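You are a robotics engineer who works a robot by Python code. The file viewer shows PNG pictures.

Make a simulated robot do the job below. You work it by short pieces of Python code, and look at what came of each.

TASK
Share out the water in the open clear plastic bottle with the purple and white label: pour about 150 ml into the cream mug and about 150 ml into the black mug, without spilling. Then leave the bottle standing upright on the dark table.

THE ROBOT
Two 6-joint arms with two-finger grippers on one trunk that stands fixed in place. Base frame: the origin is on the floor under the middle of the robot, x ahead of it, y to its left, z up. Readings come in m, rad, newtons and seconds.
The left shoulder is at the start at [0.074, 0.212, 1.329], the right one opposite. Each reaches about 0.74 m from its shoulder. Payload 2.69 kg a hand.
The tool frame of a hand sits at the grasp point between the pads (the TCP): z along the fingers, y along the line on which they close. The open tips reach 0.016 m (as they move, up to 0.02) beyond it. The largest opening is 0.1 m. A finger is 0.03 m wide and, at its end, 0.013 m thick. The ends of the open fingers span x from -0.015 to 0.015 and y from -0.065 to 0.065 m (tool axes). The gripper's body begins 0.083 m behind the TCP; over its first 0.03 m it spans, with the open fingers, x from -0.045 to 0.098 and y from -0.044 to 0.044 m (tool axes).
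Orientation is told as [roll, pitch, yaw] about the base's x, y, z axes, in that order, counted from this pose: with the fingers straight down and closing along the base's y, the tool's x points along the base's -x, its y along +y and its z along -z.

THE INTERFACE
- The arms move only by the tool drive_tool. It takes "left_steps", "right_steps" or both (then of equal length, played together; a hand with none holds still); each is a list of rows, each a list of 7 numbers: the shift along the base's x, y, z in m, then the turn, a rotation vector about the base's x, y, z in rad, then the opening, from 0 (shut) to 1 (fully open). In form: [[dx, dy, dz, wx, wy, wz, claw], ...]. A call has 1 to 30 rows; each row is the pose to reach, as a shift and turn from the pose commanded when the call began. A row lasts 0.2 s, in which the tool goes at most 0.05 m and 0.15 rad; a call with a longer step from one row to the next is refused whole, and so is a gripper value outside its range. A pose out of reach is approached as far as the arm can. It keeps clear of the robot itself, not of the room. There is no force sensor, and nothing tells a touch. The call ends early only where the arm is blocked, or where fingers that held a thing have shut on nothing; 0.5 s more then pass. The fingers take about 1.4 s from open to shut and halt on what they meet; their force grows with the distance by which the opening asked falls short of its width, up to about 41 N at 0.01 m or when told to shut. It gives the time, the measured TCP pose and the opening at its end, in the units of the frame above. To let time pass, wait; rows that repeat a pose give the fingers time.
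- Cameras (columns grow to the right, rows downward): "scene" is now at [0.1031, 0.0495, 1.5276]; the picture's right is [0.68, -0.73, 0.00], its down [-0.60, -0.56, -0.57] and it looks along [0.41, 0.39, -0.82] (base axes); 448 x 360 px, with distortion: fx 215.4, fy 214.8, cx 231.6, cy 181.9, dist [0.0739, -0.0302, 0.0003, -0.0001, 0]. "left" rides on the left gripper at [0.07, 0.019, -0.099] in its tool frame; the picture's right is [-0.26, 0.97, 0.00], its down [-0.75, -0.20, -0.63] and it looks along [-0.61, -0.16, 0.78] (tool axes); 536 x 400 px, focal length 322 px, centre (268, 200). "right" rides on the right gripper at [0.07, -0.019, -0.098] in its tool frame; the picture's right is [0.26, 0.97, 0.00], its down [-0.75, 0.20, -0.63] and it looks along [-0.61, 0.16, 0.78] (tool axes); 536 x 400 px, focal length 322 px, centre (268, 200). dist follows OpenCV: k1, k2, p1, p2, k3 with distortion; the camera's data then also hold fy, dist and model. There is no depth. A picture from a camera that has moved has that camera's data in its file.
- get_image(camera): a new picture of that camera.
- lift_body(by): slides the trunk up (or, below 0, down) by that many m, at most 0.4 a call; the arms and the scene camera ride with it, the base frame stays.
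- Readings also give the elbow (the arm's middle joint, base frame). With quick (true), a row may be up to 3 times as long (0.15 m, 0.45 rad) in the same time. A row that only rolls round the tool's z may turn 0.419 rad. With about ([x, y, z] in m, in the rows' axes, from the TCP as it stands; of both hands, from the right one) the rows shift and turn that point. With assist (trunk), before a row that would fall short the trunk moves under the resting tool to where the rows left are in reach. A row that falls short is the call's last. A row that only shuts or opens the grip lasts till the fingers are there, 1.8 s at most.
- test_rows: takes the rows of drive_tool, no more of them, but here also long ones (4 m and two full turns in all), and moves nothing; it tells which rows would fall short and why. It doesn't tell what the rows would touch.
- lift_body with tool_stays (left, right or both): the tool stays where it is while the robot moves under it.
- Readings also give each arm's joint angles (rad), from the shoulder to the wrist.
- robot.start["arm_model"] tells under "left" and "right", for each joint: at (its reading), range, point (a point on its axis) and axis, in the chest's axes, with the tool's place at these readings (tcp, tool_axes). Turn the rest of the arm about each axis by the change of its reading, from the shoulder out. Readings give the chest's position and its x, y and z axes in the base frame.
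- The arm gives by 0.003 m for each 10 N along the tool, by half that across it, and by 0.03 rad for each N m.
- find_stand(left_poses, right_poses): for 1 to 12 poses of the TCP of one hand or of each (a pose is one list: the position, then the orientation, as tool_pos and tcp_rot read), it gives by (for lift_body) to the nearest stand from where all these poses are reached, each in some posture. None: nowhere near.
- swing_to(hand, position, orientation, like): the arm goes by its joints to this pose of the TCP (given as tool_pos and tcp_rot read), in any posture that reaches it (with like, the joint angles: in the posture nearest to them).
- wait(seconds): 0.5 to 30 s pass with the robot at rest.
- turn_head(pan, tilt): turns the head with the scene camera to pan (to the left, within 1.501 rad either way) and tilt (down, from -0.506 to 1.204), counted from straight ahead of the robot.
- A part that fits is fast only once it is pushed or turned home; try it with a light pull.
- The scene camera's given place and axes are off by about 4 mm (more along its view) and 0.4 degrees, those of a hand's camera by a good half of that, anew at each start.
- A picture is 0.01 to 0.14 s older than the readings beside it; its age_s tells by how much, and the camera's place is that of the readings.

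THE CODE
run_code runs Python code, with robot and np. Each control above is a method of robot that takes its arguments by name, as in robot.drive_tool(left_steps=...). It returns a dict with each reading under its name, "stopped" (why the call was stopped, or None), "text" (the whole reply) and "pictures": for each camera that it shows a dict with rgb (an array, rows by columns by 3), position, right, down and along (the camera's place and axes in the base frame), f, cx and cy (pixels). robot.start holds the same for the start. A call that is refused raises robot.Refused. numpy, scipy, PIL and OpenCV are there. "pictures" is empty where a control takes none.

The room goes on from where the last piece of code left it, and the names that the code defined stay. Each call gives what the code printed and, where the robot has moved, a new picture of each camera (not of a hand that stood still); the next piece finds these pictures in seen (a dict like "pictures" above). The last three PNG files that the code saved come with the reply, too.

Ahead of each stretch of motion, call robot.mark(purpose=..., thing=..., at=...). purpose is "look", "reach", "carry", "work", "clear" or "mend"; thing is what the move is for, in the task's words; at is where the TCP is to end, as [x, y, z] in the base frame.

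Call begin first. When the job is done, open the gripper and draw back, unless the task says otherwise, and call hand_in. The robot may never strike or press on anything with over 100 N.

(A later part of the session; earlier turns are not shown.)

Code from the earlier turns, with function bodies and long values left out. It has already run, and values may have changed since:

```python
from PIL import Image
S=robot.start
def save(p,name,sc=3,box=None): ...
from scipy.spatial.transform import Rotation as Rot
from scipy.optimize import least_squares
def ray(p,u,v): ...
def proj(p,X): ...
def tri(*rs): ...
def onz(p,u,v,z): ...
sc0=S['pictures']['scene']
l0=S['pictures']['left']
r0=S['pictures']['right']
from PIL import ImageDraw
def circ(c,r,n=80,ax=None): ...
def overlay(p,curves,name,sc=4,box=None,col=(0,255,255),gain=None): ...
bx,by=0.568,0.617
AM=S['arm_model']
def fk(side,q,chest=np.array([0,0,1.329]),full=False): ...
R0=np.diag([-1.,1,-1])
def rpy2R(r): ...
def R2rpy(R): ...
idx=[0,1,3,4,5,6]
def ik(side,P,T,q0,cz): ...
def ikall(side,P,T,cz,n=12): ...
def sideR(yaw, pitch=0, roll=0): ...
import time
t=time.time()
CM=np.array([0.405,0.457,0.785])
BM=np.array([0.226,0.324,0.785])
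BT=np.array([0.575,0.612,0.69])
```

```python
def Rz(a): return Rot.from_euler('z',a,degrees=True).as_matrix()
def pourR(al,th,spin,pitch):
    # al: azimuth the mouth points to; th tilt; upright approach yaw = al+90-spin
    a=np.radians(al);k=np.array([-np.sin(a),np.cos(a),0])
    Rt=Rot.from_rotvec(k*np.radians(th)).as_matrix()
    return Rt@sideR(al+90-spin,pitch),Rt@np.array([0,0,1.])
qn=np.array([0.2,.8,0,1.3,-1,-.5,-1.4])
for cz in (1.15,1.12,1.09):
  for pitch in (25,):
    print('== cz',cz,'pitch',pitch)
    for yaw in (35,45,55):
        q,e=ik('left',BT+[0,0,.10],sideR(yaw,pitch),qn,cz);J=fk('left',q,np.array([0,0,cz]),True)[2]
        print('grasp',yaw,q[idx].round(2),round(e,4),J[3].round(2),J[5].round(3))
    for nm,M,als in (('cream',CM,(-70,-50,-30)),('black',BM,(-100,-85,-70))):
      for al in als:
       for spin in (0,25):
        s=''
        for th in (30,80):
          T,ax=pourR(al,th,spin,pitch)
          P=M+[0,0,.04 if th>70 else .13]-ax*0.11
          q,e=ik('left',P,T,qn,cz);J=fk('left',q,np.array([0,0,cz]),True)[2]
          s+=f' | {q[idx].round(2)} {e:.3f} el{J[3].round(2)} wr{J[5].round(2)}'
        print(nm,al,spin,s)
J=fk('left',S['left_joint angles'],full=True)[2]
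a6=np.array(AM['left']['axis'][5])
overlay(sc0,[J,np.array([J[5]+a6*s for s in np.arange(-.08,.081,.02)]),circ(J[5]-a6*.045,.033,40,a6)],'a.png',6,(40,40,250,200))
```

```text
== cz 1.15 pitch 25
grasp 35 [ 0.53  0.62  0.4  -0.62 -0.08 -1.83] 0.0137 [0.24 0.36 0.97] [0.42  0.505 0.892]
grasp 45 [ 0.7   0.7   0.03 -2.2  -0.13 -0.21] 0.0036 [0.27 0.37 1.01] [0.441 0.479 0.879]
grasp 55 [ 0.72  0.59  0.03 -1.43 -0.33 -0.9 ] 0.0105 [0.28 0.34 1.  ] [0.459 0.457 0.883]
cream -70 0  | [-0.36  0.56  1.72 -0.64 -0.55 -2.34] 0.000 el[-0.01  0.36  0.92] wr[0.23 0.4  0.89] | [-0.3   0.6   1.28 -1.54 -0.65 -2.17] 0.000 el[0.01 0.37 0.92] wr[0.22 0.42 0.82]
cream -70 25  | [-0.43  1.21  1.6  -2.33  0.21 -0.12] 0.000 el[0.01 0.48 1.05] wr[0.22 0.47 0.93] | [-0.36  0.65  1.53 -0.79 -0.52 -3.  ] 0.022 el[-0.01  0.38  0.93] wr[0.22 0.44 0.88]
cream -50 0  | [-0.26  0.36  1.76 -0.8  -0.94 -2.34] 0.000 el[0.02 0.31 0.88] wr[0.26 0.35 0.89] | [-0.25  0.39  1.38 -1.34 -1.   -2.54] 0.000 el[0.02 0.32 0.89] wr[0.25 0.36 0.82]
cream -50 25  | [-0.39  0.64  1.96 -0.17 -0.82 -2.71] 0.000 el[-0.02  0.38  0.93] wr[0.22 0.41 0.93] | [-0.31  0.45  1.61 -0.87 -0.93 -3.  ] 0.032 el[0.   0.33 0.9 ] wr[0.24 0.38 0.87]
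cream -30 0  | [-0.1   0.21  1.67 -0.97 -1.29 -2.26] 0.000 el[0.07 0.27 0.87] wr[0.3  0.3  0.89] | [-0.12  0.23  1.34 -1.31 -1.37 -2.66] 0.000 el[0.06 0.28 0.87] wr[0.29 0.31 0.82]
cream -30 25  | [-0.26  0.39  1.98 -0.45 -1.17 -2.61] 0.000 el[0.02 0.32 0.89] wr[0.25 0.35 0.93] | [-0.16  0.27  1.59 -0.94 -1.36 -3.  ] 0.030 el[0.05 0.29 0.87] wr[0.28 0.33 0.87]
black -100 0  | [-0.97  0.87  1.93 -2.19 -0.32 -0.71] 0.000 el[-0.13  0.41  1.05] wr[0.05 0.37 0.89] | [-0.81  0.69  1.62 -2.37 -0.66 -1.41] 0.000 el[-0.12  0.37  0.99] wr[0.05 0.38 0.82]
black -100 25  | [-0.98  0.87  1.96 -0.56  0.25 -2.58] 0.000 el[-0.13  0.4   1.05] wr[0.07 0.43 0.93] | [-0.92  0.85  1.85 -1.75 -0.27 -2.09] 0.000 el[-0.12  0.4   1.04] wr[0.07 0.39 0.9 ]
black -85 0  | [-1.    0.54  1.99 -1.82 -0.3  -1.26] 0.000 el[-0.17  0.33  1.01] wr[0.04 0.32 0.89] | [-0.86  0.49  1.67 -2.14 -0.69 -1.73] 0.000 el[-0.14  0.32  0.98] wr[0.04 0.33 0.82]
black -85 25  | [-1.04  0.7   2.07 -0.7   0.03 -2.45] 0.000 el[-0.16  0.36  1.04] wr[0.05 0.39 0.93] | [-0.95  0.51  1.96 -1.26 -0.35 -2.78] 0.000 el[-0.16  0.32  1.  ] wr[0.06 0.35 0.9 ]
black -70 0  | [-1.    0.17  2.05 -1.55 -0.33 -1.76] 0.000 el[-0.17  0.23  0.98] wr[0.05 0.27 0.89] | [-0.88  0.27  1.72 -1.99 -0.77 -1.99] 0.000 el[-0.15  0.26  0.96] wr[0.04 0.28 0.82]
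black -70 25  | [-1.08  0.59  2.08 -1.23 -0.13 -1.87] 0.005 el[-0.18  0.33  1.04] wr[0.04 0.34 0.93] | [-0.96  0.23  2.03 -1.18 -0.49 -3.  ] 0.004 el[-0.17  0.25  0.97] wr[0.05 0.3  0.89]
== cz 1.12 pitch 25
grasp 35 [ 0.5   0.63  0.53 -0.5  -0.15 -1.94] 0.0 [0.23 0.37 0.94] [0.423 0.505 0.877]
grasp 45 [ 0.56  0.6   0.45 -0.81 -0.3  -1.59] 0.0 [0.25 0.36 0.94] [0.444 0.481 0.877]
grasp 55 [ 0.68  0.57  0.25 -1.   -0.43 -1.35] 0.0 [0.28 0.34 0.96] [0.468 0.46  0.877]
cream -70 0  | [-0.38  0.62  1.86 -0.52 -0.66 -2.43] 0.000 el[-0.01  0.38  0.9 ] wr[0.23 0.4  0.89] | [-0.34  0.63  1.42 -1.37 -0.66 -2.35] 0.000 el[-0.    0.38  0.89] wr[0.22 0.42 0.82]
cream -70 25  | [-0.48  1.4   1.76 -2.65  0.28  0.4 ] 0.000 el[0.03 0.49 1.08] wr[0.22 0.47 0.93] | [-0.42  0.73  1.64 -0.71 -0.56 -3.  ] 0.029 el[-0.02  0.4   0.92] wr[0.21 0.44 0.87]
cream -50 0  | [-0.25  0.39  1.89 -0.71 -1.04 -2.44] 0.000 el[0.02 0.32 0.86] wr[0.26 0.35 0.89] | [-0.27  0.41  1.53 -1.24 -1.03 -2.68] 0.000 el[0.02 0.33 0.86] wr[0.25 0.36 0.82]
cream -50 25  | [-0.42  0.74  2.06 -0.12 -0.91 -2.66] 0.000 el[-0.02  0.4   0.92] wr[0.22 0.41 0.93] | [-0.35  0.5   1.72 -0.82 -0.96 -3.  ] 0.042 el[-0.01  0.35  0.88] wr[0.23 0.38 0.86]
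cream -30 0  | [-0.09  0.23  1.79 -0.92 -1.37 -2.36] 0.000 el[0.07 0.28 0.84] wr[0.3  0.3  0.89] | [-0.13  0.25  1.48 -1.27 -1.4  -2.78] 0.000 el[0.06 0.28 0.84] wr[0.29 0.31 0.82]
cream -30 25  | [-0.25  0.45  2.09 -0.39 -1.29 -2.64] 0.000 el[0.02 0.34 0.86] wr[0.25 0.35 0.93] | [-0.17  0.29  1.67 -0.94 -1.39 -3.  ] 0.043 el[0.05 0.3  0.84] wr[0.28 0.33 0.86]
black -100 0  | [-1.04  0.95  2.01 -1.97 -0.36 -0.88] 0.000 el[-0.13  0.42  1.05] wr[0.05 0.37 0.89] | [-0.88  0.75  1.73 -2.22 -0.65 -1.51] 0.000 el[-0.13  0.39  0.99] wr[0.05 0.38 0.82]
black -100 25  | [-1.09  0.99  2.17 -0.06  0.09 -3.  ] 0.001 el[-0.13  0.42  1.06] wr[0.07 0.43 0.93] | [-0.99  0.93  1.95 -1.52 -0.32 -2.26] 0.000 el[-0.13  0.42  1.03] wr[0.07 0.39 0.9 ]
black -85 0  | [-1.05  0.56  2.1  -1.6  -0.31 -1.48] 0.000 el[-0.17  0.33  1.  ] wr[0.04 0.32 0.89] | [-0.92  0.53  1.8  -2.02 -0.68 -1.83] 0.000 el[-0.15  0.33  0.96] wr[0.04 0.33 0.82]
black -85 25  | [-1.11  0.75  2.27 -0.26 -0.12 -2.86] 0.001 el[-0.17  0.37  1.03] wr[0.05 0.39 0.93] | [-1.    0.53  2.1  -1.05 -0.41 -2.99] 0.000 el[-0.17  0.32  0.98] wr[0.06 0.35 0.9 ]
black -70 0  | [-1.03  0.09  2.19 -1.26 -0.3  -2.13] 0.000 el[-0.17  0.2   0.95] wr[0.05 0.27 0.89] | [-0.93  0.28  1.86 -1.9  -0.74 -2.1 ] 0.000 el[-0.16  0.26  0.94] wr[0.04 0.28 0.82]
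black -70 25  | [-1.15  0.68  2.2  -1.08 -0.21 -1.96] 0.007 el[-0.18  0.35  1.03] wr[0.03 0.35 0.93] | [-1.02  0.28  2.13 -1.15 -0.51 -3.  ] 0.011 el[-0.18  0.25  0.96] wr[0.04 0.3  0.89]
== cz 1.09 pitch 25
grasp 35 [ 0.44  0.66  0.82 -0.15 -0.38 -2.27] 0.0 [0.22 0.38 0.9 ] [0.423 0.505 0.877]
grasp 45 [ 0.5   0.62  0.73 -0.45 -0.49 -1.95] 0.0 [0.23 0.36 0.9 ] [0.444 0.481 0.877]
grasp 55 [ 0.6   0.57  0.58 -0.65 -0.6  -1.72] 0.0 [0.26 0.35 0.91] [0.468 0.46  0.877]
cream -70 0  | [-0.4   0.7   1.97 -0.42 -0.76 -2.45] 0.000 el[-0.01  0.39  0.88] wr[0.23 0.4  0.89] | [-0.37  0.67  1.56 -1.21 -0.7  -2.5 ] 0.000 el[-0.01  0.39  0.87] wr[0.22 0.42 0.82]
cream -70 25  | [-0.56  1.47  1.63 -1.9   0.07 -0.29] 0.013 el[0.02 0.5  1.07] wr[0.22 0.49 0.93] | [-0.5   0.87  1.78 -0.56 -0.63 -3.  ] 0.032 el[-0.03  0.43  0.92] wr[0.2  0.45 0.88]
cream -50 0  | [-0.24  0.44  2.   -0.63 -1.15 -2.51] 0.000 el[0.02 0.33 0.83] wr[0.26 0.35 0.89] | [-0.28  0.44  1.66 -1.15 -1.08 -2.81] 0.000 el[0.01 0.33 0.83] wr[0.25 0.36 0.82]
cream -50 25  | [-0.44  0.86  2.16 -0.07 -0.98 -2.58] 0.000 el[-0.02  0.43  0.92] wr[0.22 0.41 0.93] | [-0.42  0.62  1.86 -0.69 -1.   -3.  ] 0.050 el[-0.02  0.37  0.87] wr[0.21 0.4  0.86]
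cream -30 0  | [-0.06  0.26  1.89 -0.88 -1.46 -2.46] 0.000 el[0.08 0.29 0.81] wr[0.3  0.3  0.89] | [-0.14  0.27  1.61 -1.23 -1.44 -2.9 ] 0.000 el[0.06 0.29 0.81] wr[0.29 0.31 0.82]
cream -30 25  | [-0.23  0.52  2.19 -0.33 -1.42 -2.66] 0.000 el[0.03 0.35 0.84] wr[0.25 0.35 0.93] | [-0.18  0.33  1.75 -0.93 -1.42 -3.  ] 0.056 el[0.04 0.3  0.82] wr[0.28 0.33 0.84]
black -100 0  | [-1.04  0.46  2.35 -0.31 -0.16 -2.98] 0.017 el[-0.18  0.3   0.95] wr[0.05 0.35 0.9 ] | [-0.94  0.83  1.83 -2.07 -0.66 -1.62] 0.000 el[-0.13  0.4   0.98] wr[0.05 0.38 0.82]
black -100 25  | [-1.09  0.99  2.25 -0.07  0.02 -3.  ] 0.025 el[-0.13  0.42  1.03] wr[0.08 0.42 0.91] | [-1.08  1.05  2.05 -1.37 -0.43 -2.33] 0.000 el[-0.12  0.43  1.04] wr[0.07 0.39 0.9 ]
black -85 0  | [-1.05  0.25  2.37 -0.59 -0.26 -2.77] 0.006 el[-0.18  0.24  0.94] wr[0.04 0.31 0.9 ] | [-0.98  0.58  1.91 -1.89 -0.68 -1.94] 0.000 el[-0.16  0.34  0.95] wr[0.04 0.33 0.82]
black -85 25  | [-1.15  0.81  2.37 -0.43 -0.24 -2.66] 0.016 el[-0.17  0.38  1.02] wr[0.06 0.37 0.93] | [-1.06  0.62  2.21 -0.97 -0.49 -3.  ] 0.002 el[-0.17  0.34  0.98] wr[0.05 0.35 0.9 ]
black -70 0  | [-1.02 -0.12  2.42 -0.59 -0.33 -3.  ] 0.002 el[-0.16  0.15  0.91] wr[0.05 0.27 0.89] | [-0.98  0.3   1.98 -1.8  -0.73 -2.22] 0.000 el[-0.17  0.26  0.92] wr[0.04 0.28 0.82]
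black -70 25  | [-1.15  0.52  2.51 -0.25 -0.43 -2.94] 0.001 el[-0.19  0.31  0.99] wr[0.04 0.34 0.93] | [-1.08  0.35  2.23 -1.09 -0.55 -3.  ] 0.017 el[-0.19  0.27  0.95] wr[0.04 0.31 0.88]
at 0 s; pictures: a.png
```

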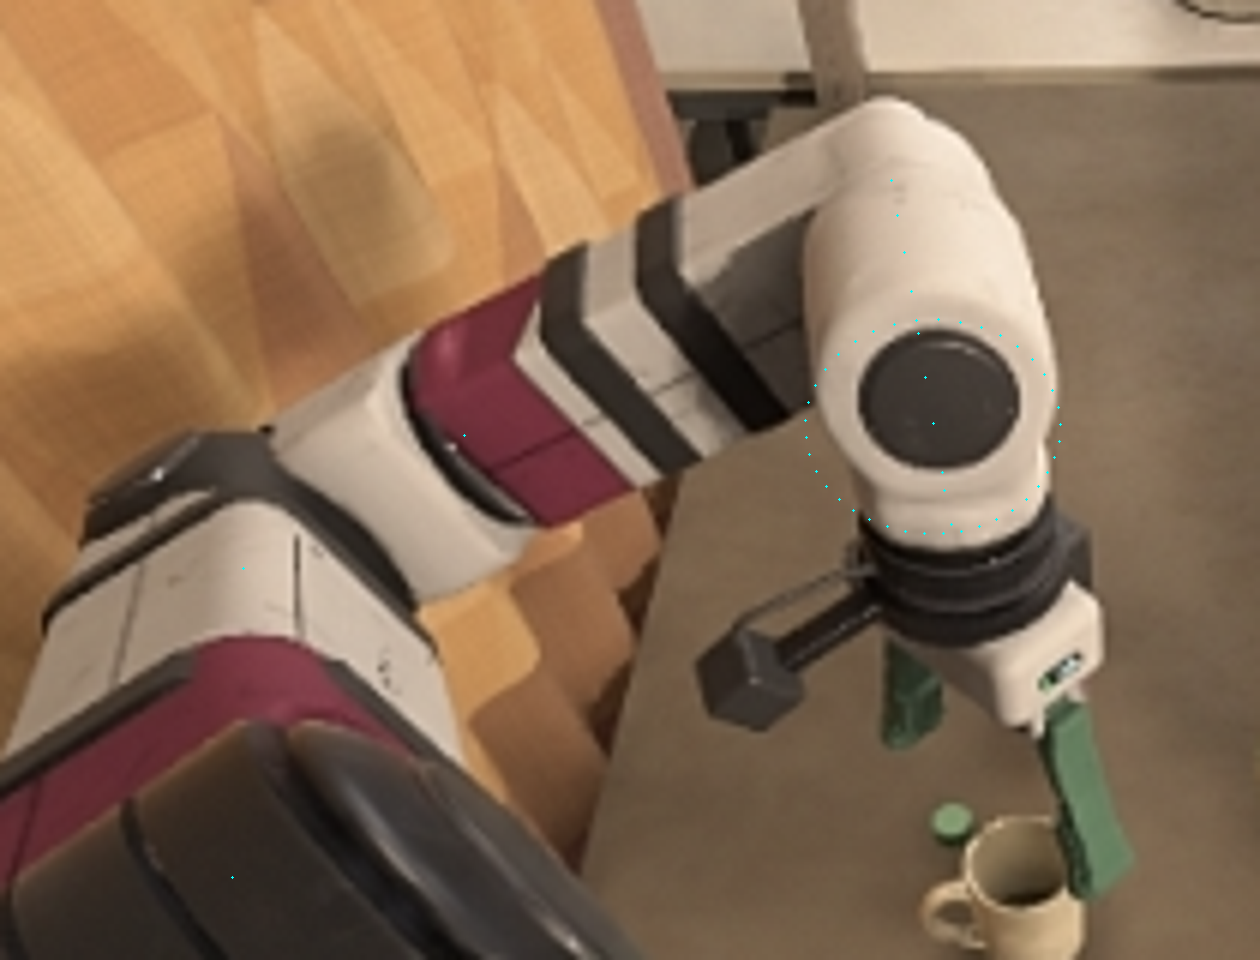

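```python
def fkax(side,q):
    m=AM[side];R=np.eye(3);out=[]
    for i in range(7):
        a=np.array(m['axis'][i]);out.append(R@a)
        if np.linalg.norm(a)<.5: continue
        R=R@Rot.from_rotvec(a/np.linalg.norm(a)*(q[i]-m['at'][i])).as_matrix()
    return out
def spheres(side,q,cz):
    P,T,J=fk(side,q,np.array([0,0,cz]),True);A=fkax(side,q);a6=A[5];o=[]
    for s in np.linspace(0,1,6): o.append(('upper',J[1]+(J[3]-J[1])*s,.06))
    for s in np.linspace(0,1,3): o.append(('fore',J[3]+(J[4]-J[3])*s,.05))
    for s in np.linspace(0,1,6): o.append(('fore',J[4]+(J[5]+a6*.052-J[4])*s,.045-.012*s))
    for s in (-.015,.02): o.append(('wrist',J[5]+a6*s,.037))
    for s in (.15,.125): o.append(('hand',P-T[:,2]*s,.048))
    for s in (-.03,.03): o.append(('hand',P+T@[0,s,-.1],.03))
    o.append(('cam',P+T@[.078,.021 if side=='left' else -.021,-.108],.024))
    for s in (-1,1):
        for z in (0,-.03,-.06): o.append(('fing',P+T@[0,s*.055,z],.018))
    return o
TZ=0.69
def dcyl(X,c,r,top):
    a=np.hypot(*(X[:2]-c[:2]))-r;b=X[2]-top
    return np.hypot(max(a,0),max(b,0))+min(max(a,b),0)
hc=onz(l0,336+385/5,45/5,0.745);print('handle tip',hc)
OB={'cream':(CM,.045,.785),'chandle':(hc*.8+CM*.2,.018,.775),'black':(BM,.045,.79),'yellow':(np.array([.66,.404]),.035,.92)}
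def clear(side,q,cz,extra={}):
    r={}
    for n,c,rad in spheres(side,q,cz):
        for k,(cc,rr,top) in {**OB,**extra}.items():
            d=dcyl(c,cc,rr,top)-rad
            if d<r.get(k,(9,))[0]: r[k]=(round(float(d),3),n)
        d=c[2]-rad-TZ
        if d<r.get('table',(9,))[0]: r['table']=(round(float(d),3),n)
        s=(c[0]+c[1])*.7071-.35;t=.535*.7071-(c[1]-c[0])*.7071
        d=np.hypot(min(s,0),t)-rad
        if d<r.get('wall',(9,))[0]: r['wall']=(round(float(d),3),n)
    return r
for cz in (1.12,1.10):
  for pitch in (20,25,30):
    for yaw in (35,45):
      for q0 in (qn,np.array([.5,.7,0,.8,2.3,.4,1.4])):
        q,e=ik('left',BT+[0,0,.10],sideR(yaw,pitch),q0,cz)
        print(cz,pitch,yaw,q[idx].round(2),round(e,3),fkax('left',q)[5].round(2),{k:v for k,v in clear('left',q,cz).items() if v[0]<.07})
```

```text
handle tip [0.3384 0.4943 0.745 ]
1.12 20 35 [ 0.49  0.82  0.53 -2.74  0.07  0.39] 0.001 [-0.43  0.83  0.36] {'cream': (0.025, 'hand'), 'chandle': (0.059, 'wrist')}
1.12 20 35 [0.5  0.79 0.63 2.86 0.16 1.04] 0.013 [-0.09  0.55  0.83] {'cream': (0.011, 'wrist'), 'chandle': (0.04, 'wrist')}
1.12 20 45 [ 0.55  0.64  0.34 -1.43 -0.24 -0.95] 0.0 [-0.61  0.21 -0.76] {'cream': (0.002, 'fore'), 'chandle': (0.026, 'fore'), 'black': (0.068, 'fore')}
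1.12 20 45 [0.51 0.77 0.74 2.84 0.42 1.1 ] 0.0 [-0.11  0.54  0.84] {'cream': (0.024, 'hand'), 'chandle': (0.066, 'wrist')}
1.12 25 35 [ 0.5   0.63  0.53 -0.5  -0.15 -1.94] 0.0 [-0.11 -0.52 -0.84] {'cream': (0.015, 'fore'), 'chandle': (0.038, 'fore'), 'black': (0.063, 'fore')}
1.12 25 35 [ 0.9   0.71  0.03  1.49 -0.03  2.23] 0.014 [ 0.62 -0.31  0.72] {'cream': (0.039, 'wrist'), 'chandle': (0.065, 'wrist')}
1.12 25 45 [ 0.56  0.6   0.45 -0.81 -0.3  -1.59] 0.0 [-0.28 -0.31 -0.91] {'cream': (0.012, 'fore'), 'chandle': (0.044, 'fore'), 'black': (0.064, 'fore')}
1.12 25 45 [0.57 0.76 0.65 2.86 0.43 1.05] 0.013 [-0.13  0.57  0.81] {'cream': (0.028, 'hand')}
1.12 30 35 [ 0.51  0.64  0.67 -0.02 -0.36 -2.41] 0.0 [ 0.16 -0.8  -0.58] {'cream': (0.045, 'fore'), 'chandle': (0.069, 'fore')}
1.12 30 35 [ 0.89  0.67  0.03  0.72 -0.08  3.  ] 0.014 [ 0.61 -0.78  0.13] {'cream': (0.054, 'hand')}
1.12 30 45 [ 0.58  0.6   0.55 -0.39 -0.42 -2.01] 0.0 [-0.02 -0.62 -0.79] {'cream': (0.034, 'fore')}
1.12 30 45 [0.89 0.77 0.03 2.86 0.16 0.94] 0.016 [-0.17  0.67  0.72] {'cream': (0.045, 'hand')}
1.1 20 35 [ 0.45  0.73  0.51 -1.45 -0.06 -0.94] 0.0 [-0.57  0.33 -0.76] {'cream': (0.007, 'fore'), 'chandle': (0.022, 'fore'), 'black': (0.066, 'fore')}
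1.1 20 35 [0.45 0.81 0.77 2.86 0.25 1.07] 0.019 [-0.1   0.52  0.85] {'cream': (0.003, 'wrist'), 'chandle': (0.035, 'wrist')}
1.1 20 45 [ 0.5   0.62  0.55 -0.95 -0.33 -1.45] 0.0 [-0.33 -0.15 -0.93] {'cream': (-0.006, 'fore'), 'chandle': (0.024, 'fore'), 'black': (0.043, 'fore')}
1.1 20 45 [0.48 0.79 0.84 2.86 0.5  1.09] 0.005 [-0.13  0.53  0.84] {'cream': (0.02, 'wrist'), 'chandle': (0.064, 'wrist')}
1.1 25 35 [ 0.46  0.65  0.75 -0.21 -0.32 -2.22] 0.0 [ 0.07 -0.69 -0.72] {'cream': (0.021, 'fore'), 'chandle': (0.044, 'fore'), 'black': (0.051, 'fore')}
1.1 25 35 [0.5  0.79 0.72 2.86 0.28 1.04] 0.034 [-0.11  0.54  0.84] {'cream': (0.004, 'wrist'), 'chandle': (0.043, 'wrist'), 'table': (0.069, 'fing')}
1.1 25 45 [ 0.52  0.61  0.65 -0.53 -0.43 -1.87] 0.0 [-0.08 -0.49 -0.87] {'cream': (0.014, 'fore'), 'chandle': (0.047, 'fore'), 'black': (0.049, 'fore')}
1.1 25 45 [0.53 0.77 0.77 2.86 0.52 1.06] 0.019 [-0.14  0.55  0.82] {'cream': (0.022, 'wrist')}
1.1 30 35 [ 0.48  0.67  0.82  0.03 -0.47 -2.44] 0.0 [ 0.18 -0.81 -0.56] {'cream': (0.046, 'fore'), 'chandle': (0.064, 'fore'), 'black': (0.065, 'fore')}
1.1 30 35 [ 0.86  0.79  0.03  2.86 -0.    0.87] 0.04 [-0.17  0.66  0.73] {'cream': (0.021, 'wrist'), 'chandle': (0.069, 'wrist'), 'table': (0.063, 'fing')}
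1.1 30 45 [ 0.54  0.62  0.72 -0.27 -0.54 -2.12] 0.0 [ 0.07 -0.67 -0.74] {'cream': (0.036, 'fore'), 'chandle': (0.066, 'fore'), 'black': (0.061, 'fore')}
1.1 30 45 [0.63 0.76 0.62 2.86 0.51 1.02] 0.032 [-0.15  0.58  0.8 ] {'cream': (0.029, 'wrist'), 'table': (0.069, 'fing')}
at 0 s; pictures: none, as the robot has not moved
```

```python
RG=np.array(AM['left']['range'])[idx]
def marg(q): return float(np.minimum(q[idx]-RG[:,0],RG[:,1]-q[idx]).min())
pitch=28
def pourP(M,al,th,spin,L=0.105):
    T,ax=pourR(al,th,spin,pitch);a=np.radians(al);d=np.array([np.cos(a),np.sin(a),0])
    up=np.interp(th,[0,30,60,75,90],[.15,.11,.06,.045,.04]);back=np.interp(th,[0,30,60,75,90],[.11,.06,.015,.012,.012])
    return M+[0,0,up]-d*back-ax*L,T
for cz in (1.11,1.16,1.21):
    for nm,M,als in (('cream',CM,(-90,-80,-70,-60)),('black',BM,(-110,-100,-90,-80))):
      for al in als:
       for spin in (-10,0,12):
        q=np.array([-.5,.7,0,1.6,-1.5,-.6,-2]);qs=[];cl={};em=0
        for th in (86,75,60,45,30):
          P,T=pourP(M,al,th,spin);q,e=ik('left',P,T,q,cz);qs.append(q);em=max(em,e)
          for k,v in clear('left',q,cz).items():
              if v[0]<cl.get(k,(.05,))[0]: cl[k]=v
        qs=np.array(qs)
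        if em<.001: print(cz,nm,al,spin,'marg %.2f'%min(map(marg,qs)),'q6',qs[:,5].max().round(2),'q5',qs[[0,-1],4].round(2),cl)
```

```text
fing'), 'chandle': (-0.009, 'fing'), 'wall': (0.005, 'upper'), 'table': (0.038, 'fing')}
1.11 cream -70 -10 marg 0.77 q6 -0.69 q5 [-1.58 -0.67] {'cream': (-0.009, 'cam'), 'chandle': (-0.031, 'fing'), 'black': (0.001, 'wrist'), 'table': (0.035, 'fore')}
1.11 cream -70 0 marg 0.47 q6 -0.57 q5 [-1.29 -0.48] {'cream': (0.001, 'fing'), 'chandle': (-0.021, 'fing'), 'black': (0.016, 'fore'), 'table': (0.037, 'fing'), 'wall': (0.038, 'upper')}
1.11 cream -70 12 marg 0.00 q6 -0.42 q5 [-0.88 -0.2 ] {'cream': (0.004, 'fing'), 'chandle': (-0.014, 'fing'), 'black': (0.02, 'fore'), 'table': (0.038, 'fing'), 'wall': (0.014, 'upper')}
1.11 cream -60 -10 marg 0.61 q6 -0.9 q5 [-1.48 -0.69] {'cream': (-0.009, 'cam'), 'chandle': (-0.024, 'fing'), 'black': (-0.027, 'wrist'), 'table': (0.029, 'fore')}
1.11 cream -60 0 marg 0.29 q6 -0.81 q5 [-1.22 -0.51] {'cream': (0.001, 'fing'), 'chandle': (-0.025, 'fing'), 'black': (-0.022, 'fore'), 'table': (0.037, 'fing')}
1.11 black -110 -10 marg 0.22 q6 -0.43 q5 [-2.38 -2.07] {'black': (-0.013, 'cam'), 'wall': (-0.0, 'fore'), 'table': (0.038, 'fing')}
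1.11 black -110 0 marg 0.19 q6 -0.43 q5 [-2.25 -2.21] {'black': (-0.003, 'cam'), 'wall': (-0.034, 'fore'), 'table': (0.037, 'fing')}
1.11 black -110 12 marg 0.17 q6 -0.37 q5 [-2.02 -2.4 ] {'black': (0.004, 'fing'), 'wall': (-0.034, 'fore'), 'table': (0.038, 'fing')}
1.11 black -100 -10 marg 0.17 q6 -0.44 q5 [-2.24 -1.81] {'black': (-0.013, 'cam'), 'table': (0.038, 'fing'), 'wall': (0.037, 'fore')}
1.11 black -100 0 marg 0.13 q6 -0.43 q5 [-2.09 -1.92] {'black': (-0.003, 'cam'), 'table': (0.037, 'fing'), 'wall': (0.001, 'fore')}
1.11 black -100 12 marg 0.08 q6 -0.37 q5 [-1.81 -2.08] {'black': (0.004, 'fing'), 'table': (0.038, 'fing'), 'wall': (-0.039, 'fore')}
1.11 black -90 -10 marg 0.14 q6 -0.46 q5 [-2.13 -1.6 ] {'black': (-0.013, 'cam'), 'table': (0.038, 'fing')}
1.11 black -90 0 marg 0.09 q6 -0.43 q5 [-1.96 -1.66] {'black': (-0.003, 'cam'), 'table': (0.037, 'fing'), 'wall': (0.044, 'fore')}
1.11 black -90 12 marg 0.03 q6 -0.38 q5 [-1.66 -1.8 ] {'black': (0.004, 'fing'), 'table': (0.038, 'fing'), 'wall': (-0.003, 'fore')}
1.11 black -80 -10 marg 0.14 q6 -0.5 q5 [-2.05 -1.43] {'black': (-0.013, 'cam'), 'table': (0.038, 'fing')}
1.11 black -80 0 marg 0.08 q6 -0.45 q5 [-1.87 -1.43] {'black': (-0.003, 'cam'), 'table': (0.037, 'fing')}
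1.11 black -80 12 marg 0.00 q6 -0.39 q5 [-1.55 -1.53] {'black': (0.004, 'fing'), 'table': (0.038, 'fing'), 'wall': (0.046, 'fore')}
1.16 cream -90 -10 marg 0.55 q6 -0.12 q5 [-2.31 -2.15] {'cream': (-0.009, 'cam'), 'chandle': (-0.017, 'hand'), 'table': (0.038, 'fing'), 'black': (0.049, 'wrist'), 'wall': (0.026, 'upper')}
1.16 cream -80 -10 marg 0.83 q6 -0.3 q5 [-2.02 -1.2 ] {'cream': (-0.009, 'cam'), 'chandle': (-0.024, 'fing'), 'black': (0.023, 'wrist'), 'table': (0.038, 'fing')}
1.16 cream -80 0 marg 0.80 q6 -0.1 q5 [-1.8  -1.48] {'cream': (0.001, 'fing'), 'chandle': (-0.02, 'fing'), 'black': (0.042, 'wrist'), 'table': (0.037, 'fing'), 'wall': (0.027, 'upper')}
1.16 cream -80 12 marg 0.52 q6 0.09 q5 [-1.34 -0.81] {'cream': (0.004, 'fing'), 'chandle': (-0.009, 'fing'), 'table': (0.038, 'fing'), 'wall': (0.026, 'upper')}
1.16 cream -70 -10 marg 0.82 q6 -0.54 q5 [-1.8  -0.93] {'cream': (-0.009, 'cam'), 'chandle': (-0.031, 'fing'), 'black': (-0.001, 'wrist'), 'table': (0.038, 'fing')}
1.16 cream -70 0 marg 0.74 q6 -0.4 q5 [-1.55 -0.73] {'cream': (0.001, 'fing'), 'chandle': (-0.021, 'fing'), 'black': (0.021, 'wrist'), 'table': (0.037, 'fing')}
1.16 cream -70 12 marg 0.22 q6 -0.3 q5 [-1.12 -0.27] {'cream': (0.004, 'fing'), 'chandle': (-0.014, 'fing'), 'black': (0.03, 'fore'), 'table': (0.038, 'fing'), 'wall': (0.043, 'upper')}
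1.16 cream -60 -10 marg 0.83 q6 -0.77 q5 [-1.65 -0.88] {'cream': (-0.009, 'cam'), 'chandle': (-0.024, 'fing'), 'black': (-0.025, 'wrist'), 'table': (0.036, 'fore')}
1.16 cream -60 0 marg 0.53 q6 -0.65 q5 [-1.42 -0.69] {'cream': (0.001, 'fing'), 'chandle': (-0.025, 'fing'), 'black': (-0.013, 'fore'), 'table': (0.037, 'fing')}
1.16 cream -60 12 marg 0.09 q6 -0.53 q5 [-1.06 -0.4 ] {'cream': (0.004, 'fing'), 'chandle': (-0.02, 'fing'), 'black': (-0.003, 'fore'), 'table': (0.038, 'fing')}
1.16 black -110 -10 marg 0.28 q6 -0.37 q5 [-2.58 -2.44] {'black': (-0.013, 'cam'), 'wall': (0.013, 'fore'), 'table': (0.038, 'fing')}
1.16 black -110 0 marg 0.21 q6 -0.34 q5 [-2.5  -2.65] {'black': (-0.003, 'cam'), 'wall': (-0.016, 'fore'), 'table': (0.037, 'fing')}
1.16 black -100 -10 marg 0.28 q6 -0.38 q5 [-2.43 -2.14] {'black': (-0.013, 'cam'), 'table': (0.038, 'fing'), 'wall': (0.043, 'fore')}
1.16 black -100 0 marg 0.27 q6 -0.33 q5 [-2.32 -2.3 ] {'black': (-0.003, 'cam'), 'table': (0.037, 'fing'), 'wall': (0.011, 'fore')}
1.16 black -100 12 marg 0.26 q6 -0.27 q5 [-2.1  -2.56] {'black': (0.004, 'fing'), 'table': (0.038, 'fing'), 'wall': (-0.024, 'fore')}
1.16 black -90 -10 marg 0.25 q6 -0.42 q5 [-2.3  -1.89] {'black': (-0.013, 'cam'), 'table': (0.038, 'fing')}
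1.16 black -90 0 marg 0.21 q6 -0.35 q5 [-2.17 -1.98] {'black': (-0.003, 'cam'), 'table': (0.037, 'fing'), 'wall': (0.046, 'fore')}
1.16 black -90 12 marg 0.19 q6 -0.28 q5 [-1.91 -2.18] {'black': (0.004, 'fing'), 'table': (0.038, 'fing'), 'wall': (0.006, 'fore')}
1.16 black -80 -10 marg 0.22 q6 -0.47 q5 [-2.19 -1.7 ] {'black': (-0.013, 'cam'), 'table': (0.038, 'fing')}
1.16 black -80 0 marg 0.18 q6 -0.38 q5 [-2.05 -1.72] {'black': (-0.003, 'cam'), 'table': (0.037, 'fing')}
1.16 black -80 12 marg 0.14 q6 -0.3 q5 [-1.78 -1.83] {'black': (0.004, 'fing'), 'table': (0.038, 'fing'), 'wall': (0.048, 'fore')}
1.21 cream -90 -10 marg 0.21 q6 -0.17 q5 [-2.56 -2.66] {'cream': (-0.009, 'cam'), 'chandle': (-0.017, 'hand'), 'table': (0.038, 'fing'), 'black': (0.048, 'wrist')}
1.21 cream -80 -10 marg 0.60 q6 -0.26 q5 [-2.26 -1.83] {'cream': (-0.009, 'cam'), 'chandle': (-0.024, 'fing'), 'black': (0.022, 'wrist'), 'table': (0.038, 'fing')}
1.21 cream -80 0 marg 0.48 q6 -0.09 q5 [-2.1  -2.38] {'cream': (0.001, 'fing'), 'chandle': (-0.02, 'fing'), 'black': (0.039, 'wrist'), 'table': (0.037, 'fing'), 'wall': (0.037, 'upper')}
1.21 cream -70 -10 marg 0.71 q6 -0.44 q5 [-2.02 -1.32] {'cream': (-0.009, 'cam'), 'chandle': (-0.031, 'fing'), 'black': (-0.003, 'wrist'), 'table': (0.038, 'fing')}
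1.21 cream -70 0 marg 0.84 q6 -0.26 q5 [-1.82 -1.31] {'cream': (0.001, 'fing'), 'chandle': (-0.021, 'fing'), 'black': (0.02, 'wrist'), 'table': (0.037, 'fing')}
1.21 cream -60 -10 marg 0.77 q6 -0.65 q5 [-1.83 -1.14] {'cream': (-0.009, 'cam'), 'chandle': (-0.024, 'fing'), 'black': (-0.021, 'wrist'), 'table': (0.038, 'fing')}
1.21 cream -60 0 marg 0.79 q6 -0.5 q5 [-1.63 -0.99] {'cream': (0.001, 'fing'), 'chandle': (-0.025, 'fing'), 'black': (-0.005, 'wrist'), 'table': (0.037, 'fing')}
1.21 cream -60 12 marg 0.35 q6 -0.35 q5 [-1.28 -0.67] {'cream': (0.004, 'fing'), 'chandle': (-0.02, 'fing'), 'black': (0.007, 'fore'), 'table': (0.038, 'fing')}
1.21 black -110 -10 marg 0.07 q6 -0.39 q5 [-2.74 -2.79] {'black': (-0.013, 'cam'), 'table': (0.038, 'fing'), 'wall': (0.028, 'fore')}
1.21 black -100 -10 marg 0.28 q6 -0.39 q5 [-2.58 -2.47] {'black': (-0.013, 'cam'), 'table': (0.038, 'fing'), 'wall': (0.049, 'fore')}
1.21 black -100 0 marg 0.18 q6 -0.32 q5 [-2.52 -2.69] {'black': (-0.003, 'cam'), 'table': (0.037, 'fing'), 'wall': (0.023, 'fore')}
1.21 black -90 -10 marg 0.35 q6 -0.42 q5 [-2.43 -2.19] {'black': (-0.013, 'cam'), 'table': (0.038, 'fing')}
1.21 black -90 0 marg 0.33 q6 -0.33 q5 [-2.35 -2.33] {'black': (-0.003, 'cam'), 'table': (0.037, 'fing'), 'wall': (0.049, 'fore')}
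1.21 black -90 12 marg 0.24 q6 -0.23 q5 [-2.16 -2.62] {'black': (0.004, 'fing'), 'table': (0.038, 'fing'), 'wall': (0.017, 'fore')}
1.21 black -80 -10 marg 0.32 q6 -0.48 q5 [-2.31 -1.97] {'black': (-0.013, 'cam'), 'table': (0.038, 'fing')}
1.21 black -80 0 marg 0.28 q6 -0.37 q5 [-2.21 -2.04] {'black': (-0.003, 'cam'), 'table': (0.037, 'fing')}
1.21 black -80 12 marg 0.26 q6 -0.25 q5 [-1.99 -2.21] {'black': (0.004, 'fing'), 'table': (0.038, 'fing'), 'wall': (0.047, 'fore')}
at 0 s; pictures: none, as the robot has not moved
```

```python
def camof(side,P,T):
    p0=S['pictures'][side];T0=rpy2R(S[side+'_tcp_rot']);P0=np.array(S[side+'_tool_pos']);D=T@T0.T
    return dict(position=P+D@(p0['position']-P0),right=D@p0['right'],down=D@p0['down'],along=D@p0['along'],f=p0['f'],cx=268.,cy=200.)
RGR=np.array(AM['right']['range'])[idx]
def obs(M,qref,q0,cz,dist=.26,el=52,w=.02):
    def f(x):
        q=np.zeros(7);q[idx]=x;P,T=fk('right',q,np.array([0,0,cz]));c=camof('right',P,T)
        v=c['position']-M;d=np.linalg.norm(v);tgt=ray(c,262,130)[1]
        return np.r_[(d-dist)*4,(np.arcsin(v[2]/d)-np.radians(el))*3,(tgt+v/d)*1.5,w*(x-np.array(qref)[idx]),max(0,.6-x[2])*1]
    s=least_squares(f,q0,bounds=(RGR[:,0]+.12,RGR[:,1]-.12));q=np.zeros(7);q[idx]=s.x
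    return q,s.cost
rs=np.random.RandomState(1);qr=np.array(S['right_joint angles']);sol=[]
for k in range(14):
    q,c=obs(CM,qr,rs.uniform(RGR[:,0]+.15,RGR[:,1]-.15),1.12)
    if not any(np.abs(q-o).max()<.1 for o,_ in sol): sol.append((q,c))
for q,c in sorted(sol,key=lambda t:t[1])[:4]:
    P,T,J=fk('right',q,np.array([0,0,1.12]),True);cm=camof('right',P,T)
    print(round(c,4),q[idx].round(2),'P',P,'z',T[:,2],'x',T[:,0],'cam',cm['position'],np.linalg.norm(cm['position']-CM),'el',J[3],'wr',J[5],proj(cm,[CM,BM,BT,BT+[0,0,.2]]).round())
    q2,c2=obs(BM,q,q[idx],1.12);P,T,J=fk('right',q2,np.array([0,0,1.12]),True);print('   black',q2[idx].round(2),P,camof('right',P,T)['position'],J[3],J[5])
```

```text
0.208 [ 1.28 -0.28  0.48 -2.04  1.33 -1.02] P [0.4675 0.2514 0.9836] z [-0.1973  0.843  -0.5004] x [0.1848 0.5333 0.8255] cam [0.4827 0.2051 1.0955] 0.4072735220365098 el [ 0.3263 -0.0699  1.0464] wr [0.5079 0.0786 1.0862] [[258.  87.]
 [ 75. 160.]
 [389.  65.]
 [451. -85.]]
   black [ 1.2  -0.28  0.54 -2.01  1.85 -1.41] [0.3754 0.1885 0.9675] [0.413  0.152  1.0778] [ 0.3213 -0.0764  1.0253] [0.5081 0.0655 1.0639]
0.2554 [ 1.49 -0.28  0.48  1.33 -1.42  2.09] P [0.4784 0.2469 1.0003] z [-0.3327  0.8616 -0.3833] x [0.0369 0.418  0.9077] cam [0.4968 0.1868 1.1048] 0.42864920307735704 el [ 0.3306 -0.054   1.0978] wr [0.5466 0.0702 1.0788] [[266. 124.]
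 [ 82. 150.]
 [390. 133.]
 [459.  20.]]
   black [ 1.45 -0.28  0.53  1.44 -1.89  1.97] [0.3972 0.193  0.993 ] [0.4464 0.1518 1.0968] [ 0.3306 -0.0572  1.0875] [0.544  0.0717 1.0689]
0.366 [ 1.61 -0.28  0.53  1.14 -1.41 -2.88] P [0.5029 0.247  1.0355] z [-0.1931  0.8109 -0.5525] x [0.8828 0.3893 0.2629] cam [0.5764 0.2027 1.1222] 0.4558220286432372 el [ 0.328  -0.0449  1.1273] wr [0.5424 0.0807 1.1487] [[ 300.   90.]
 [ 249.  235.]
 [ 391.  -63.]
 [ 300. -191.]]
   black [ 1.52 -0.28  0.75  1.3  -1.89 -2.88] [0.4173 0.2048 1.0424] [0.5093 0.2047 1.1226] [ 0.3302 -0.0515  1.1057] [0.5339 0.0831 1.1591]
2.5376 [ 0.02  2.45  2.39  0.45  0.7  -1.57] P [ 0.315  -0.0988  1.1597] z [ 0.1029  0.8282 -0.5509] x [0.3029 0.5015 0.8104] cam [ 0.3094 -0.1402  1.2744] 0.7780154675688626 el [ 0.0948 -0.3967  1.3413] wr [ 0.2939 -0.2686  1.2727] [[ 278.  -13.]
 [ 191.   47.]
 [ 337.  -29.]
 [ 361. -134.]]
   black [-0.14  2.45  2.39  0.34  0.9  -1.88] [ 0.2722 -0.107   1.1229] [ 0.2755 -0.1488  1.2375] [ 0.1165 -0.3984  1.3358] [ 0.3042 -0.2749  1.2361]
at 0 s; pictures: none, as the robot has not moved
```

```python
o1,d1=ray(r0,142,395);_,d2=ray(r0,350,342);n=np.cross(d1,d2)
for u,v in [(1185,640),(1340,638)]:
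    o,d=ray(sc0,u/3,v/3);print('shelf edge',o+d*((o1-o)@n)/(d@n))
save(r0,'a.png',2.5)
CZ=1.12
def f(x):
    q=np.zeros(7);q[idx]=x;P,T=fk('right',q,np.array([0,0,CZ]));c=camof('right',P,T)
    v=c['position']-CM;d=np.linalg.norm(v);v2=c['position']-BM;d2=np.linalg.norm(v2)
    return np.r_[d,d2*.7,(np.arcsin(v[2]/d)-np.radians(51))*4,(ray(c,360,100)[1]+v/d)*1.2,(ray(c,190,135)[1]+v2/d2)*1.2,max(0,.55-x[2])]
s=least_squares(f,[1.49,-.25,.55,1.33,-1.5,2.0],bounds=(RGR[:,0]+.08,RGR[:,1]-.12));qo=np.zeros(7);qo[idx]=s.x
Po,To,J=fk('right',qo,np.array([0,0,CZ]),True);cm=camof('right',Po,To)
print(qo,Po,To[:,2],cm['position'],np.linalg.norm(cm['position']-CM),np.linalg.norm(cm['position']-BM),proj(cm,[CM,BM,BT,BT+[0,0,.2]]).round(),J[3],J[5])
print(robot.find_stand(right_poses=[list(Po)+list(R2rpy(To))],left_poses=[list(BT+[0,0,.095])+list(R2rpy(sideR(35,28)))])['text'])
```

```text
shelf edge [ 0.5922 -0.0865  0.9947]
shelf edge [ 0.6853 -0.1817  0.9944]
[ 1.5034 -0.3214  0.      0.5243  1.2871 -1.6215  2.3345] [0.4331 0.2392 0.995 ] [-0.497   0.729  -0.4707] [0.476  0.2042 1.1038] 0.41299772752426894 0.42247133603040316 [[367.  96.]
 [186. 137.]
 [522.  91.]
 [653. -74.]] [ 0.324  -0.0437  1.0987] [0.535  0.0897 1.0915]
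by: None
at 0 s; pictures: scene, a.png
```

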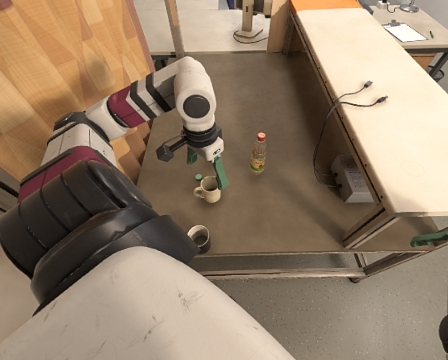

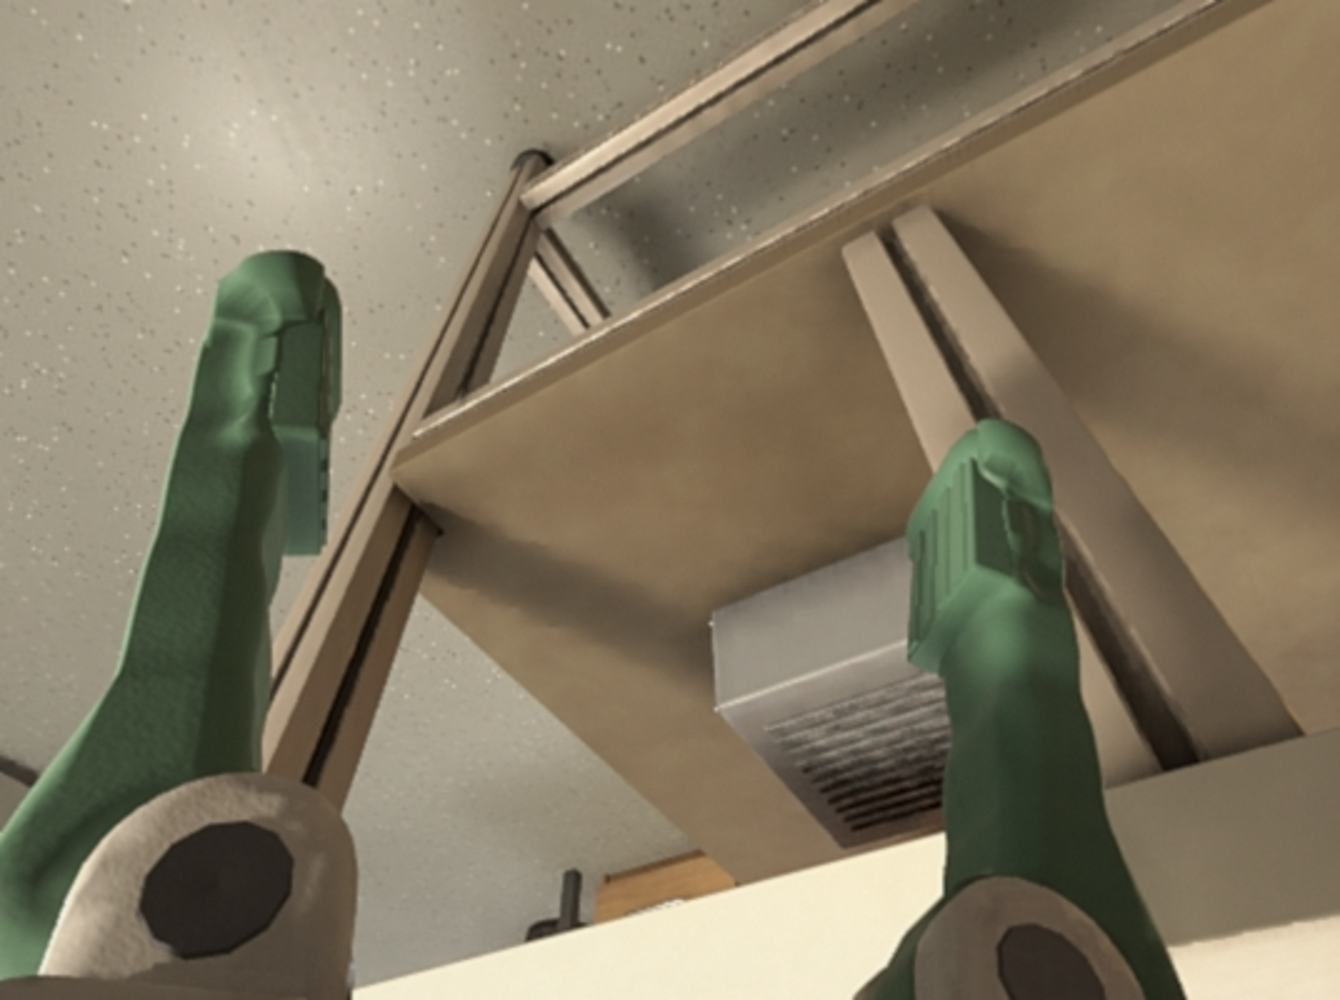

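```python
def pose(P,T): return [float(x) for x in list(P)+list(R2rpy(T))]
for yaw in (35,42):
    print('left',yaw,robot.find_stand(left_poses=[pose(BT+[0,0,.095],sideR(yaw,28))])['text'])
for q2 in (-.32,-.25,-.18,-.1,0):
    q=qo.copy();q[1]=q2
    P,T=fk('right',q)
    print(q2,P,robot.find_stand(right_poses=[pose(P,T)])['text'])
def rows_from(P0,T0,poses,claw):
    cl=np.broadcast_to(claw,len(poses))
    return [[float(x) for x in np.r_[P-P0,Rot.from_matrix(T@T0.T).as_rotvec(),c]] for (P,T),c in zip(poses,cl)]
PR0=np.array(S['right_tool_pos']);TR0=rpy2R(S['right_tcp_rot'])
ps=[fk('right',qr+(qo-qr)*s) for s in np.linspace(0,1,29)[1:]]
print(robot.test_rows(right_steps=rows_from(PR0,TR0,ps,1))['text'])
```

```text
left 35 by: -0.4
left 42 by: -0.4
-0.32 [0.4338 0.2387 1.2041] by: None
-0.25 [0.4656 0.2139 1.2095] by: None
-0.18 [0.4956 0.1872 1.2157] by: None
-0.1 [0.5274 0.1542 1.2236] by: None
0 [0.5632 0.1099 1.2348] by: None
right hand would fall short: row 25, 26, 27, 28 (row 25: the arm would meet the robot's body; short by 0.013 m and 0.052 rad; no clear posture reaches the last pose from here; with assist the robot looks for a place from which the rows are in reach)
at 0 s; pictures: scene
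```

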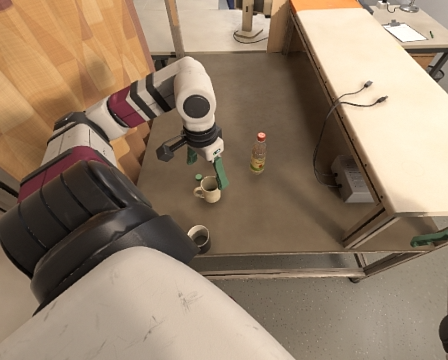

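```python
lo=RGR[:,0]+.08;lo[1]=-.235
s=least_squares(f,[1.49,-.2,.55,1.33,-1.5,2.0],bounds=(lo,RGR[:,1]-.12));qo=np.zeros(7);qo[idx]=s.x
Po,To,J=fk('right',qo,np.array([0,0,CZ]),True);cm=camof('right',Po,To)
print(qo,Po,To[:,2],cm['position'],np.linalg.norm(cm['position']-CM),np.linalg.norm(cm['position']-BM),proj(cm,[CM,BM,BT,BT+[0,0,.2]]).round(),J[3],J[5])
ps=[fk('right',qr+(qo-qr)*s) for s in np.linspace(0,1,29)[1:]]
print(robot.test_rows(right_steps=rows_from(PR0,TR0,ps,1))['text'])
def shelfd(q,cz):
    r=9
    for n,c,rad in spheres('right',q,cz):
        a=(.485-(c[0]+c[1]))*.7071;b=((c[1]-c[0])+.65)*.7071;h=c[2]-1.025
        r=min(r,np.linalg.norm(np.maximum([a,b,h],0))-rad)
    return r
print([round(shelfd(qr+(qo-qr)*s,1.329),3) for s in np.linspace(0,1,15)],shelfd(qo,CZ))
PL0=np.array(S['left_tool_pos']);TL0=rpy2R(S['left_tcp_rot']);ql=np.array(S['left_joint angles'])
TG=sideR(37,28);h=np.array([np.cos(np.radians(37)),np.sin(np.radians(37)),0])
PG=BT+[0,0,.095];Ppre=PG-TG[:,2]*.10
qpre,e=ik('left',Ppre,TG,qn,CZ);qg,e2=ik('left',PG,TG,qn,CZ);print(qpre,qg,clear('left',qpre,CZ),clear('left',qg,CZ))
ps=[fk('left',ql+(qpre-ql)*s) for s in np.linspace(0,1,27)[1:]]+[(PG+[0,0,.209]-TG[:,2]*s,TG) for s in (.06,.03,0)]
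print(np.array([p for p,t in ps])[::2])
print(max(Rot.from_matrix(a[1]@b[1].T).magnitude() for a,b in zip(ps,ps[1:])))
print(robot.test_rows(left_steps=rows_from(PL0,TL0,ps,1))['text'])
```

```text
[ 1.5593 -0.235   0.      0.5266  1.3675 -1.6879  2.3605] [0.4518 0.2137 1.0311] [-0.4988  0.7325 -0.4634] [0.4946 0.1776 1.1395] 0.46014570613420697 0.4682305932626079 [[357.  99.]
 [196. 134.]
 [499.  95.]
 [596. -44.]] [ 0.3366 -0.0595  1.1183] [0.554  0.0635 1.126 ]
every row is in reach
[np.float64(0.039), np.float64(0.005), np.float64(-0.018), np.float64(-0.009), np.float64(0.015), np.float64(0.006), np.float64(0.041), np.float64(0.081), np.float64(0.122), np.float64(0.158), np.float64(0.183), np.float64(0.206), np.float64(0.219), np.float64(0.232), np.float64(0.247)] 0.07148414177720072
[ 0.102   0.672   0.      1.4978 -0.1371 -0.8041 -2.1842] [ 0.5295  0.6209  0.      0.5607 -0.2842 -0.2625 -2.1556] {'cream': (0.058, 'hand'), 'chandle': (0.077, 'hand'), 'black': (0.05, 'fore'), 'yellow': (0.112, 'fing'), 'table': (0.124, 'fing'), 'wall': (0.132, 'upper')} {'cream': (0.025, 'fore'), 'chandle': (0.053, 'fore'), 'black': (0.068, 'fore'), 'yellow': (0.109, 'fing'), 'table': (0.077, 'fing'), 'wall': (0.229, 'upper')}
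[[0.3102 0.2981 1.103 ]
 [0.3333 0.2543 1.1161]
 [0.3593 0.2196 1.1419]
 [0.3887 0.1989 1.1767]
 [0.4212 0.1958 1.2151]
 [0.4557 0.2117 1.2506]
 [0.4897 0.2456 1.2768]
 [0.5205 0.2943 1.2882]
 [0.5446 0.3526 1.281 ]
 [0.5589 0.414  1.2539]
 [0.5609 0.4714 1.2081]
 [0.5489 0.5185 1.1473]
 [0.5226 0.55   1.0773]
 [0.5327 0.5801 1.0222]
 [0.575  0.612  0.994 ]]
0.16202683344598642
left hand would fall short: row 22 (row 22: joint 6 at its end (1 is at the shoulder); short by 0.037 m and 5.847 rad; another posture of the arm reaches the last pose; with assist the robot looks for a place from which the rows are in reach)
at 0 s; pictures: scene
```

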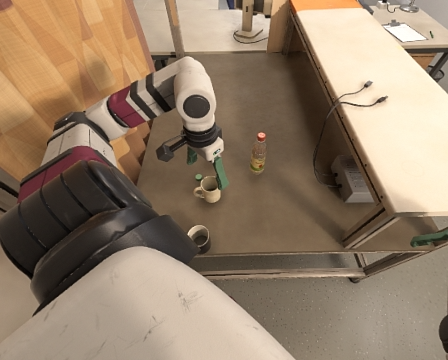

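```python
def f(x):
    q=np.zeros(7);q[idx]=x;P,T=fk('right',q,np.array([0,0,CZ]));c=camof('right',P,T)
    v=c['position']-CM;d=np.linalg.norm(v)
    return np.r_[d*1.5,(np.arcsin(v[2]/d)-np.radians(48))*4,(ray(c,300,100)[1]+v/d)*1.2,max(0,.5-x[2])*2,.02*(x[5]-2.)]
lo[1]=-.245
s=least_squares(f,[1.49,-.2,.55,1.33,-1.5,2.0],bounds=(lo,RGR[:,1]-.12));qo=np.zeros(7);qo[idx]=s.x
Po,To,J=fk('right',qo,np.array([0,0,CZ]),True);cm=camof('right',Po,To);v=cm['position']-CM
print(qo,Po,To[:,2],cm['position'],np.linalg.norm(v),np.degrees(np.arcsin(v[2]/np.linalg.norm(v))),np.linalg.norm(cm['position']-BM),proj(cm,[CM,BM,BT,BT+[0,0,.2]]).round(),J[3],J[5],shelfd(qo,CZ))
def ease(n):
    s=np.linspace(0,1,n+1)[1:];return s*s*(3-2*s)
def trap(n,a=.2):
    s=np.linspace(0,1,n+1)[1:];v=1/(1-a)
    return np.where(s<a,v*s*s/(2*a),np.where(s>1-a,1-v*(1-s)**2/(2*a),v*(s-a/2)))
def bez(pts,s):
    pts=[np.array(p,float) for p in pts]
    while len(pts)>1: pts=[a+(b-a)*s for a,b in zip(pts,pts[1:])]
    return pts[0]
def ikpos(side,P,q0,cz):
    q=np.array(q0,float)
    def g(x):
        q[[0,1,3]]=x;return fk(side,q,np.array([0,0,cz]))[0]-P
    s=least_squares(g,q[[0,1,3]]);g(s.x);return q,np.linalg.norm(s.fun)
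Pe=fk('right',qo)[0];q=qr.copy();psR=[];ds=[]
for s in trap(26):
    q[4:]=(qr+(qo-qr)*s)[4:]
    q,e=ikpos('right',bez([PR0,[.46,-.16,1.05],[.47,.08,1.12],Pe],s),q,1.329)
    psR.append(fk('right',q));ds.append((round(float(shelfd(q,1.329)),3),round(float(q[1]),2),round(float(q[3]),2),round(float(e),3)))
print(ds)
def maxstep(P0,T0,ps):
    a=[(P0,T0)]+list(ps)
    return max(np.linalg.norm(x[0]-y[0]) for x,y in zip(a,a[1:])),max(Rot.from_matrix(x[1]@y[1].T).magnitude() for x,y in zip(a,a[1:]))
print(maxstep(PR0,TR0,psR));print(robot.test_rows(right_steps=rows_from(PR0,TR0,psR,1))['text'])
```

```text
[ 1.5027 -0.245   0.      0.4907  1.3268 -1.5308  2.291 ] [0.4767 0.2235 1.003 ] [-0.3876  0.8163 -0.4283] [0.5116 0.1761 1.1099] 0.44254916658902005 47.236686452121766 0.4572039393969645 [[304.  97.]
 [140. 145.]
 [440.  88.]
 [507. -53.]] [ 0.336  -0.0616  1.1032] [0.5561 0.0561 1.0908] 0.05041372321866017
[(0.037, 0.09, 0.83, 0.0), (0.036, 0.09, 0.67, 0.0), (0.034, 0.09, 0.51, 0.0), (0.031, 0.09, 0.36, 0.0), (0.028, 0.08, 0.21, 0.0), (0.025, 0.07, 0.09, 0.0), (0.023, 0.06, -0.02, 0.0), (0.02, 0.05, -0.1, 0.0), (0.024, 0.03, -0.17, 0.0), (0.036, 0.0, -0.23, 0.0), (0.052, -0.02, -0.27, 0.0), (0.07, -0.05, -0.3, 0.0), (0.088, -0.08, -0.32, 0.0), (0.106, -0.1, -0.32, 0.0), (0.125, -0.13, -0.32, 0.0), (0.144, -0.15, -0.3, 0.0), (0.163, -0.18, -0.28, 0.0), (0.181, -0.19, -0.23, 0.0), (0.199, -0.21, -0.18, 0.0), (0.217, -0.22, -0.11, 0.0), (0.231, -0.23, -0.02, 0.0), (0.23, -0.23, 0.09, 0.0), (0.227, -0.24, 0.2, 0.0), (0.222, -0.24, 0.31, 0.0), (0.215, -0.24, 0.42, 0.0), (0.211, -0.24, 0.49, 0.0)]
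(np.float64(0.02787061988167663), 0.11646436628077837)
right hand would fall short: row 7, 8, 9, 10, 11, 12, 13, 14, 15, 16, 17, 18, 19, 20, 21, 22, 23, 24, 25, 26 (row 7: joint 5 at its end (1 is at the shoulder); short by 0.01 m and 0.052 rad; another posture of the arm reaches the last pose; with assist the robot looks for a place from which the rows are in reach)
at 0 s; pictures: scene
```

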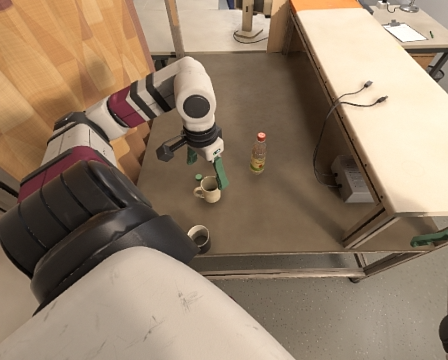

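```python
rs=np.random.RandomState(0);best=(-9,None);ss=np.linspace(0,1,16)[1:]
def score(c):
    qs=[bez([qr,c,qo],s) for s in ss];Q=np.array(qs)[:,idx]
    if (Q<RGR[:,0]+.06).any() or Q[:,1].min()<-.25: return -9
    Ps=np.array([PR0]+[fk('right',q)[0] for q in qs])
    return min(min(shelfd(q,1.329) for q in qs[:8]),.035)-.03*np.linalg.norm(np.diff(Ps,axis=0),axis=1).sum()-.003*np.linalg.norm(c-(qr+qo)/2)
c=np.array([1.0,.15,0,1.3,.4,-2.1,.8]);best=(score(c),c)
for k in range(150):
    c=best[1]+rs.randn(7)*.12*np.array([1,1,0,1,1,1,1]);v=score(c)
    if v>best[0]: best=(v,c)
c=best[1];print(best)
qs=[bez([qr,c,qo],s) for s in trap(26)];psR=[fk('right',q) for q in qs]
print([round(float(shelfd(q,1.329)),3) for q in qs]);print(np.array([p for p,t in psR])[::3])
print(maxstep(PR0,TR0,psR));print(robot.test_rows(right_steps=rows_from(PR0,TR0,psR,1))['text'])
```

```text
(np.float64(0.012281130807639866), array([ 1.0992,  0.372 ,  0.    ,  1.0122,  0.0569, -2.158 ,  0.1065]))
[0.04, 0.042, 0.045, 0.048, 0.051, 0.05, 0.049, 0.047, 0.044, 0.043, 0.044, 0.049, 0.058, 0.067, 0.067, 0.062, 0.064, 0.082, 0.116, 0.156, 0.188, 0.208, 0.207, 0.209, 0.21, 0.211]
[[ 0.5618 -0.2138  0.9866]
 [ 0.5668 -0.2317  1.0074]
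 [ 0.5766 -0.2435  1.043 ]
 [ 0.5885 -0.2236  1.0712]
 [ 0.5996 -0.1703  1.0929]
 [ 0.6008 -0.0831  1.1143]
 [ 0.5779  0.0336  1.1435]
 [ 0.5216  0.1583  1.1846]
 [ 0.4798  0.2195  1.2102]]
(np.float64(0.0501615963100996), 0.1879899644298466)
every row is in reach
at 0 s; pictures: scene
```

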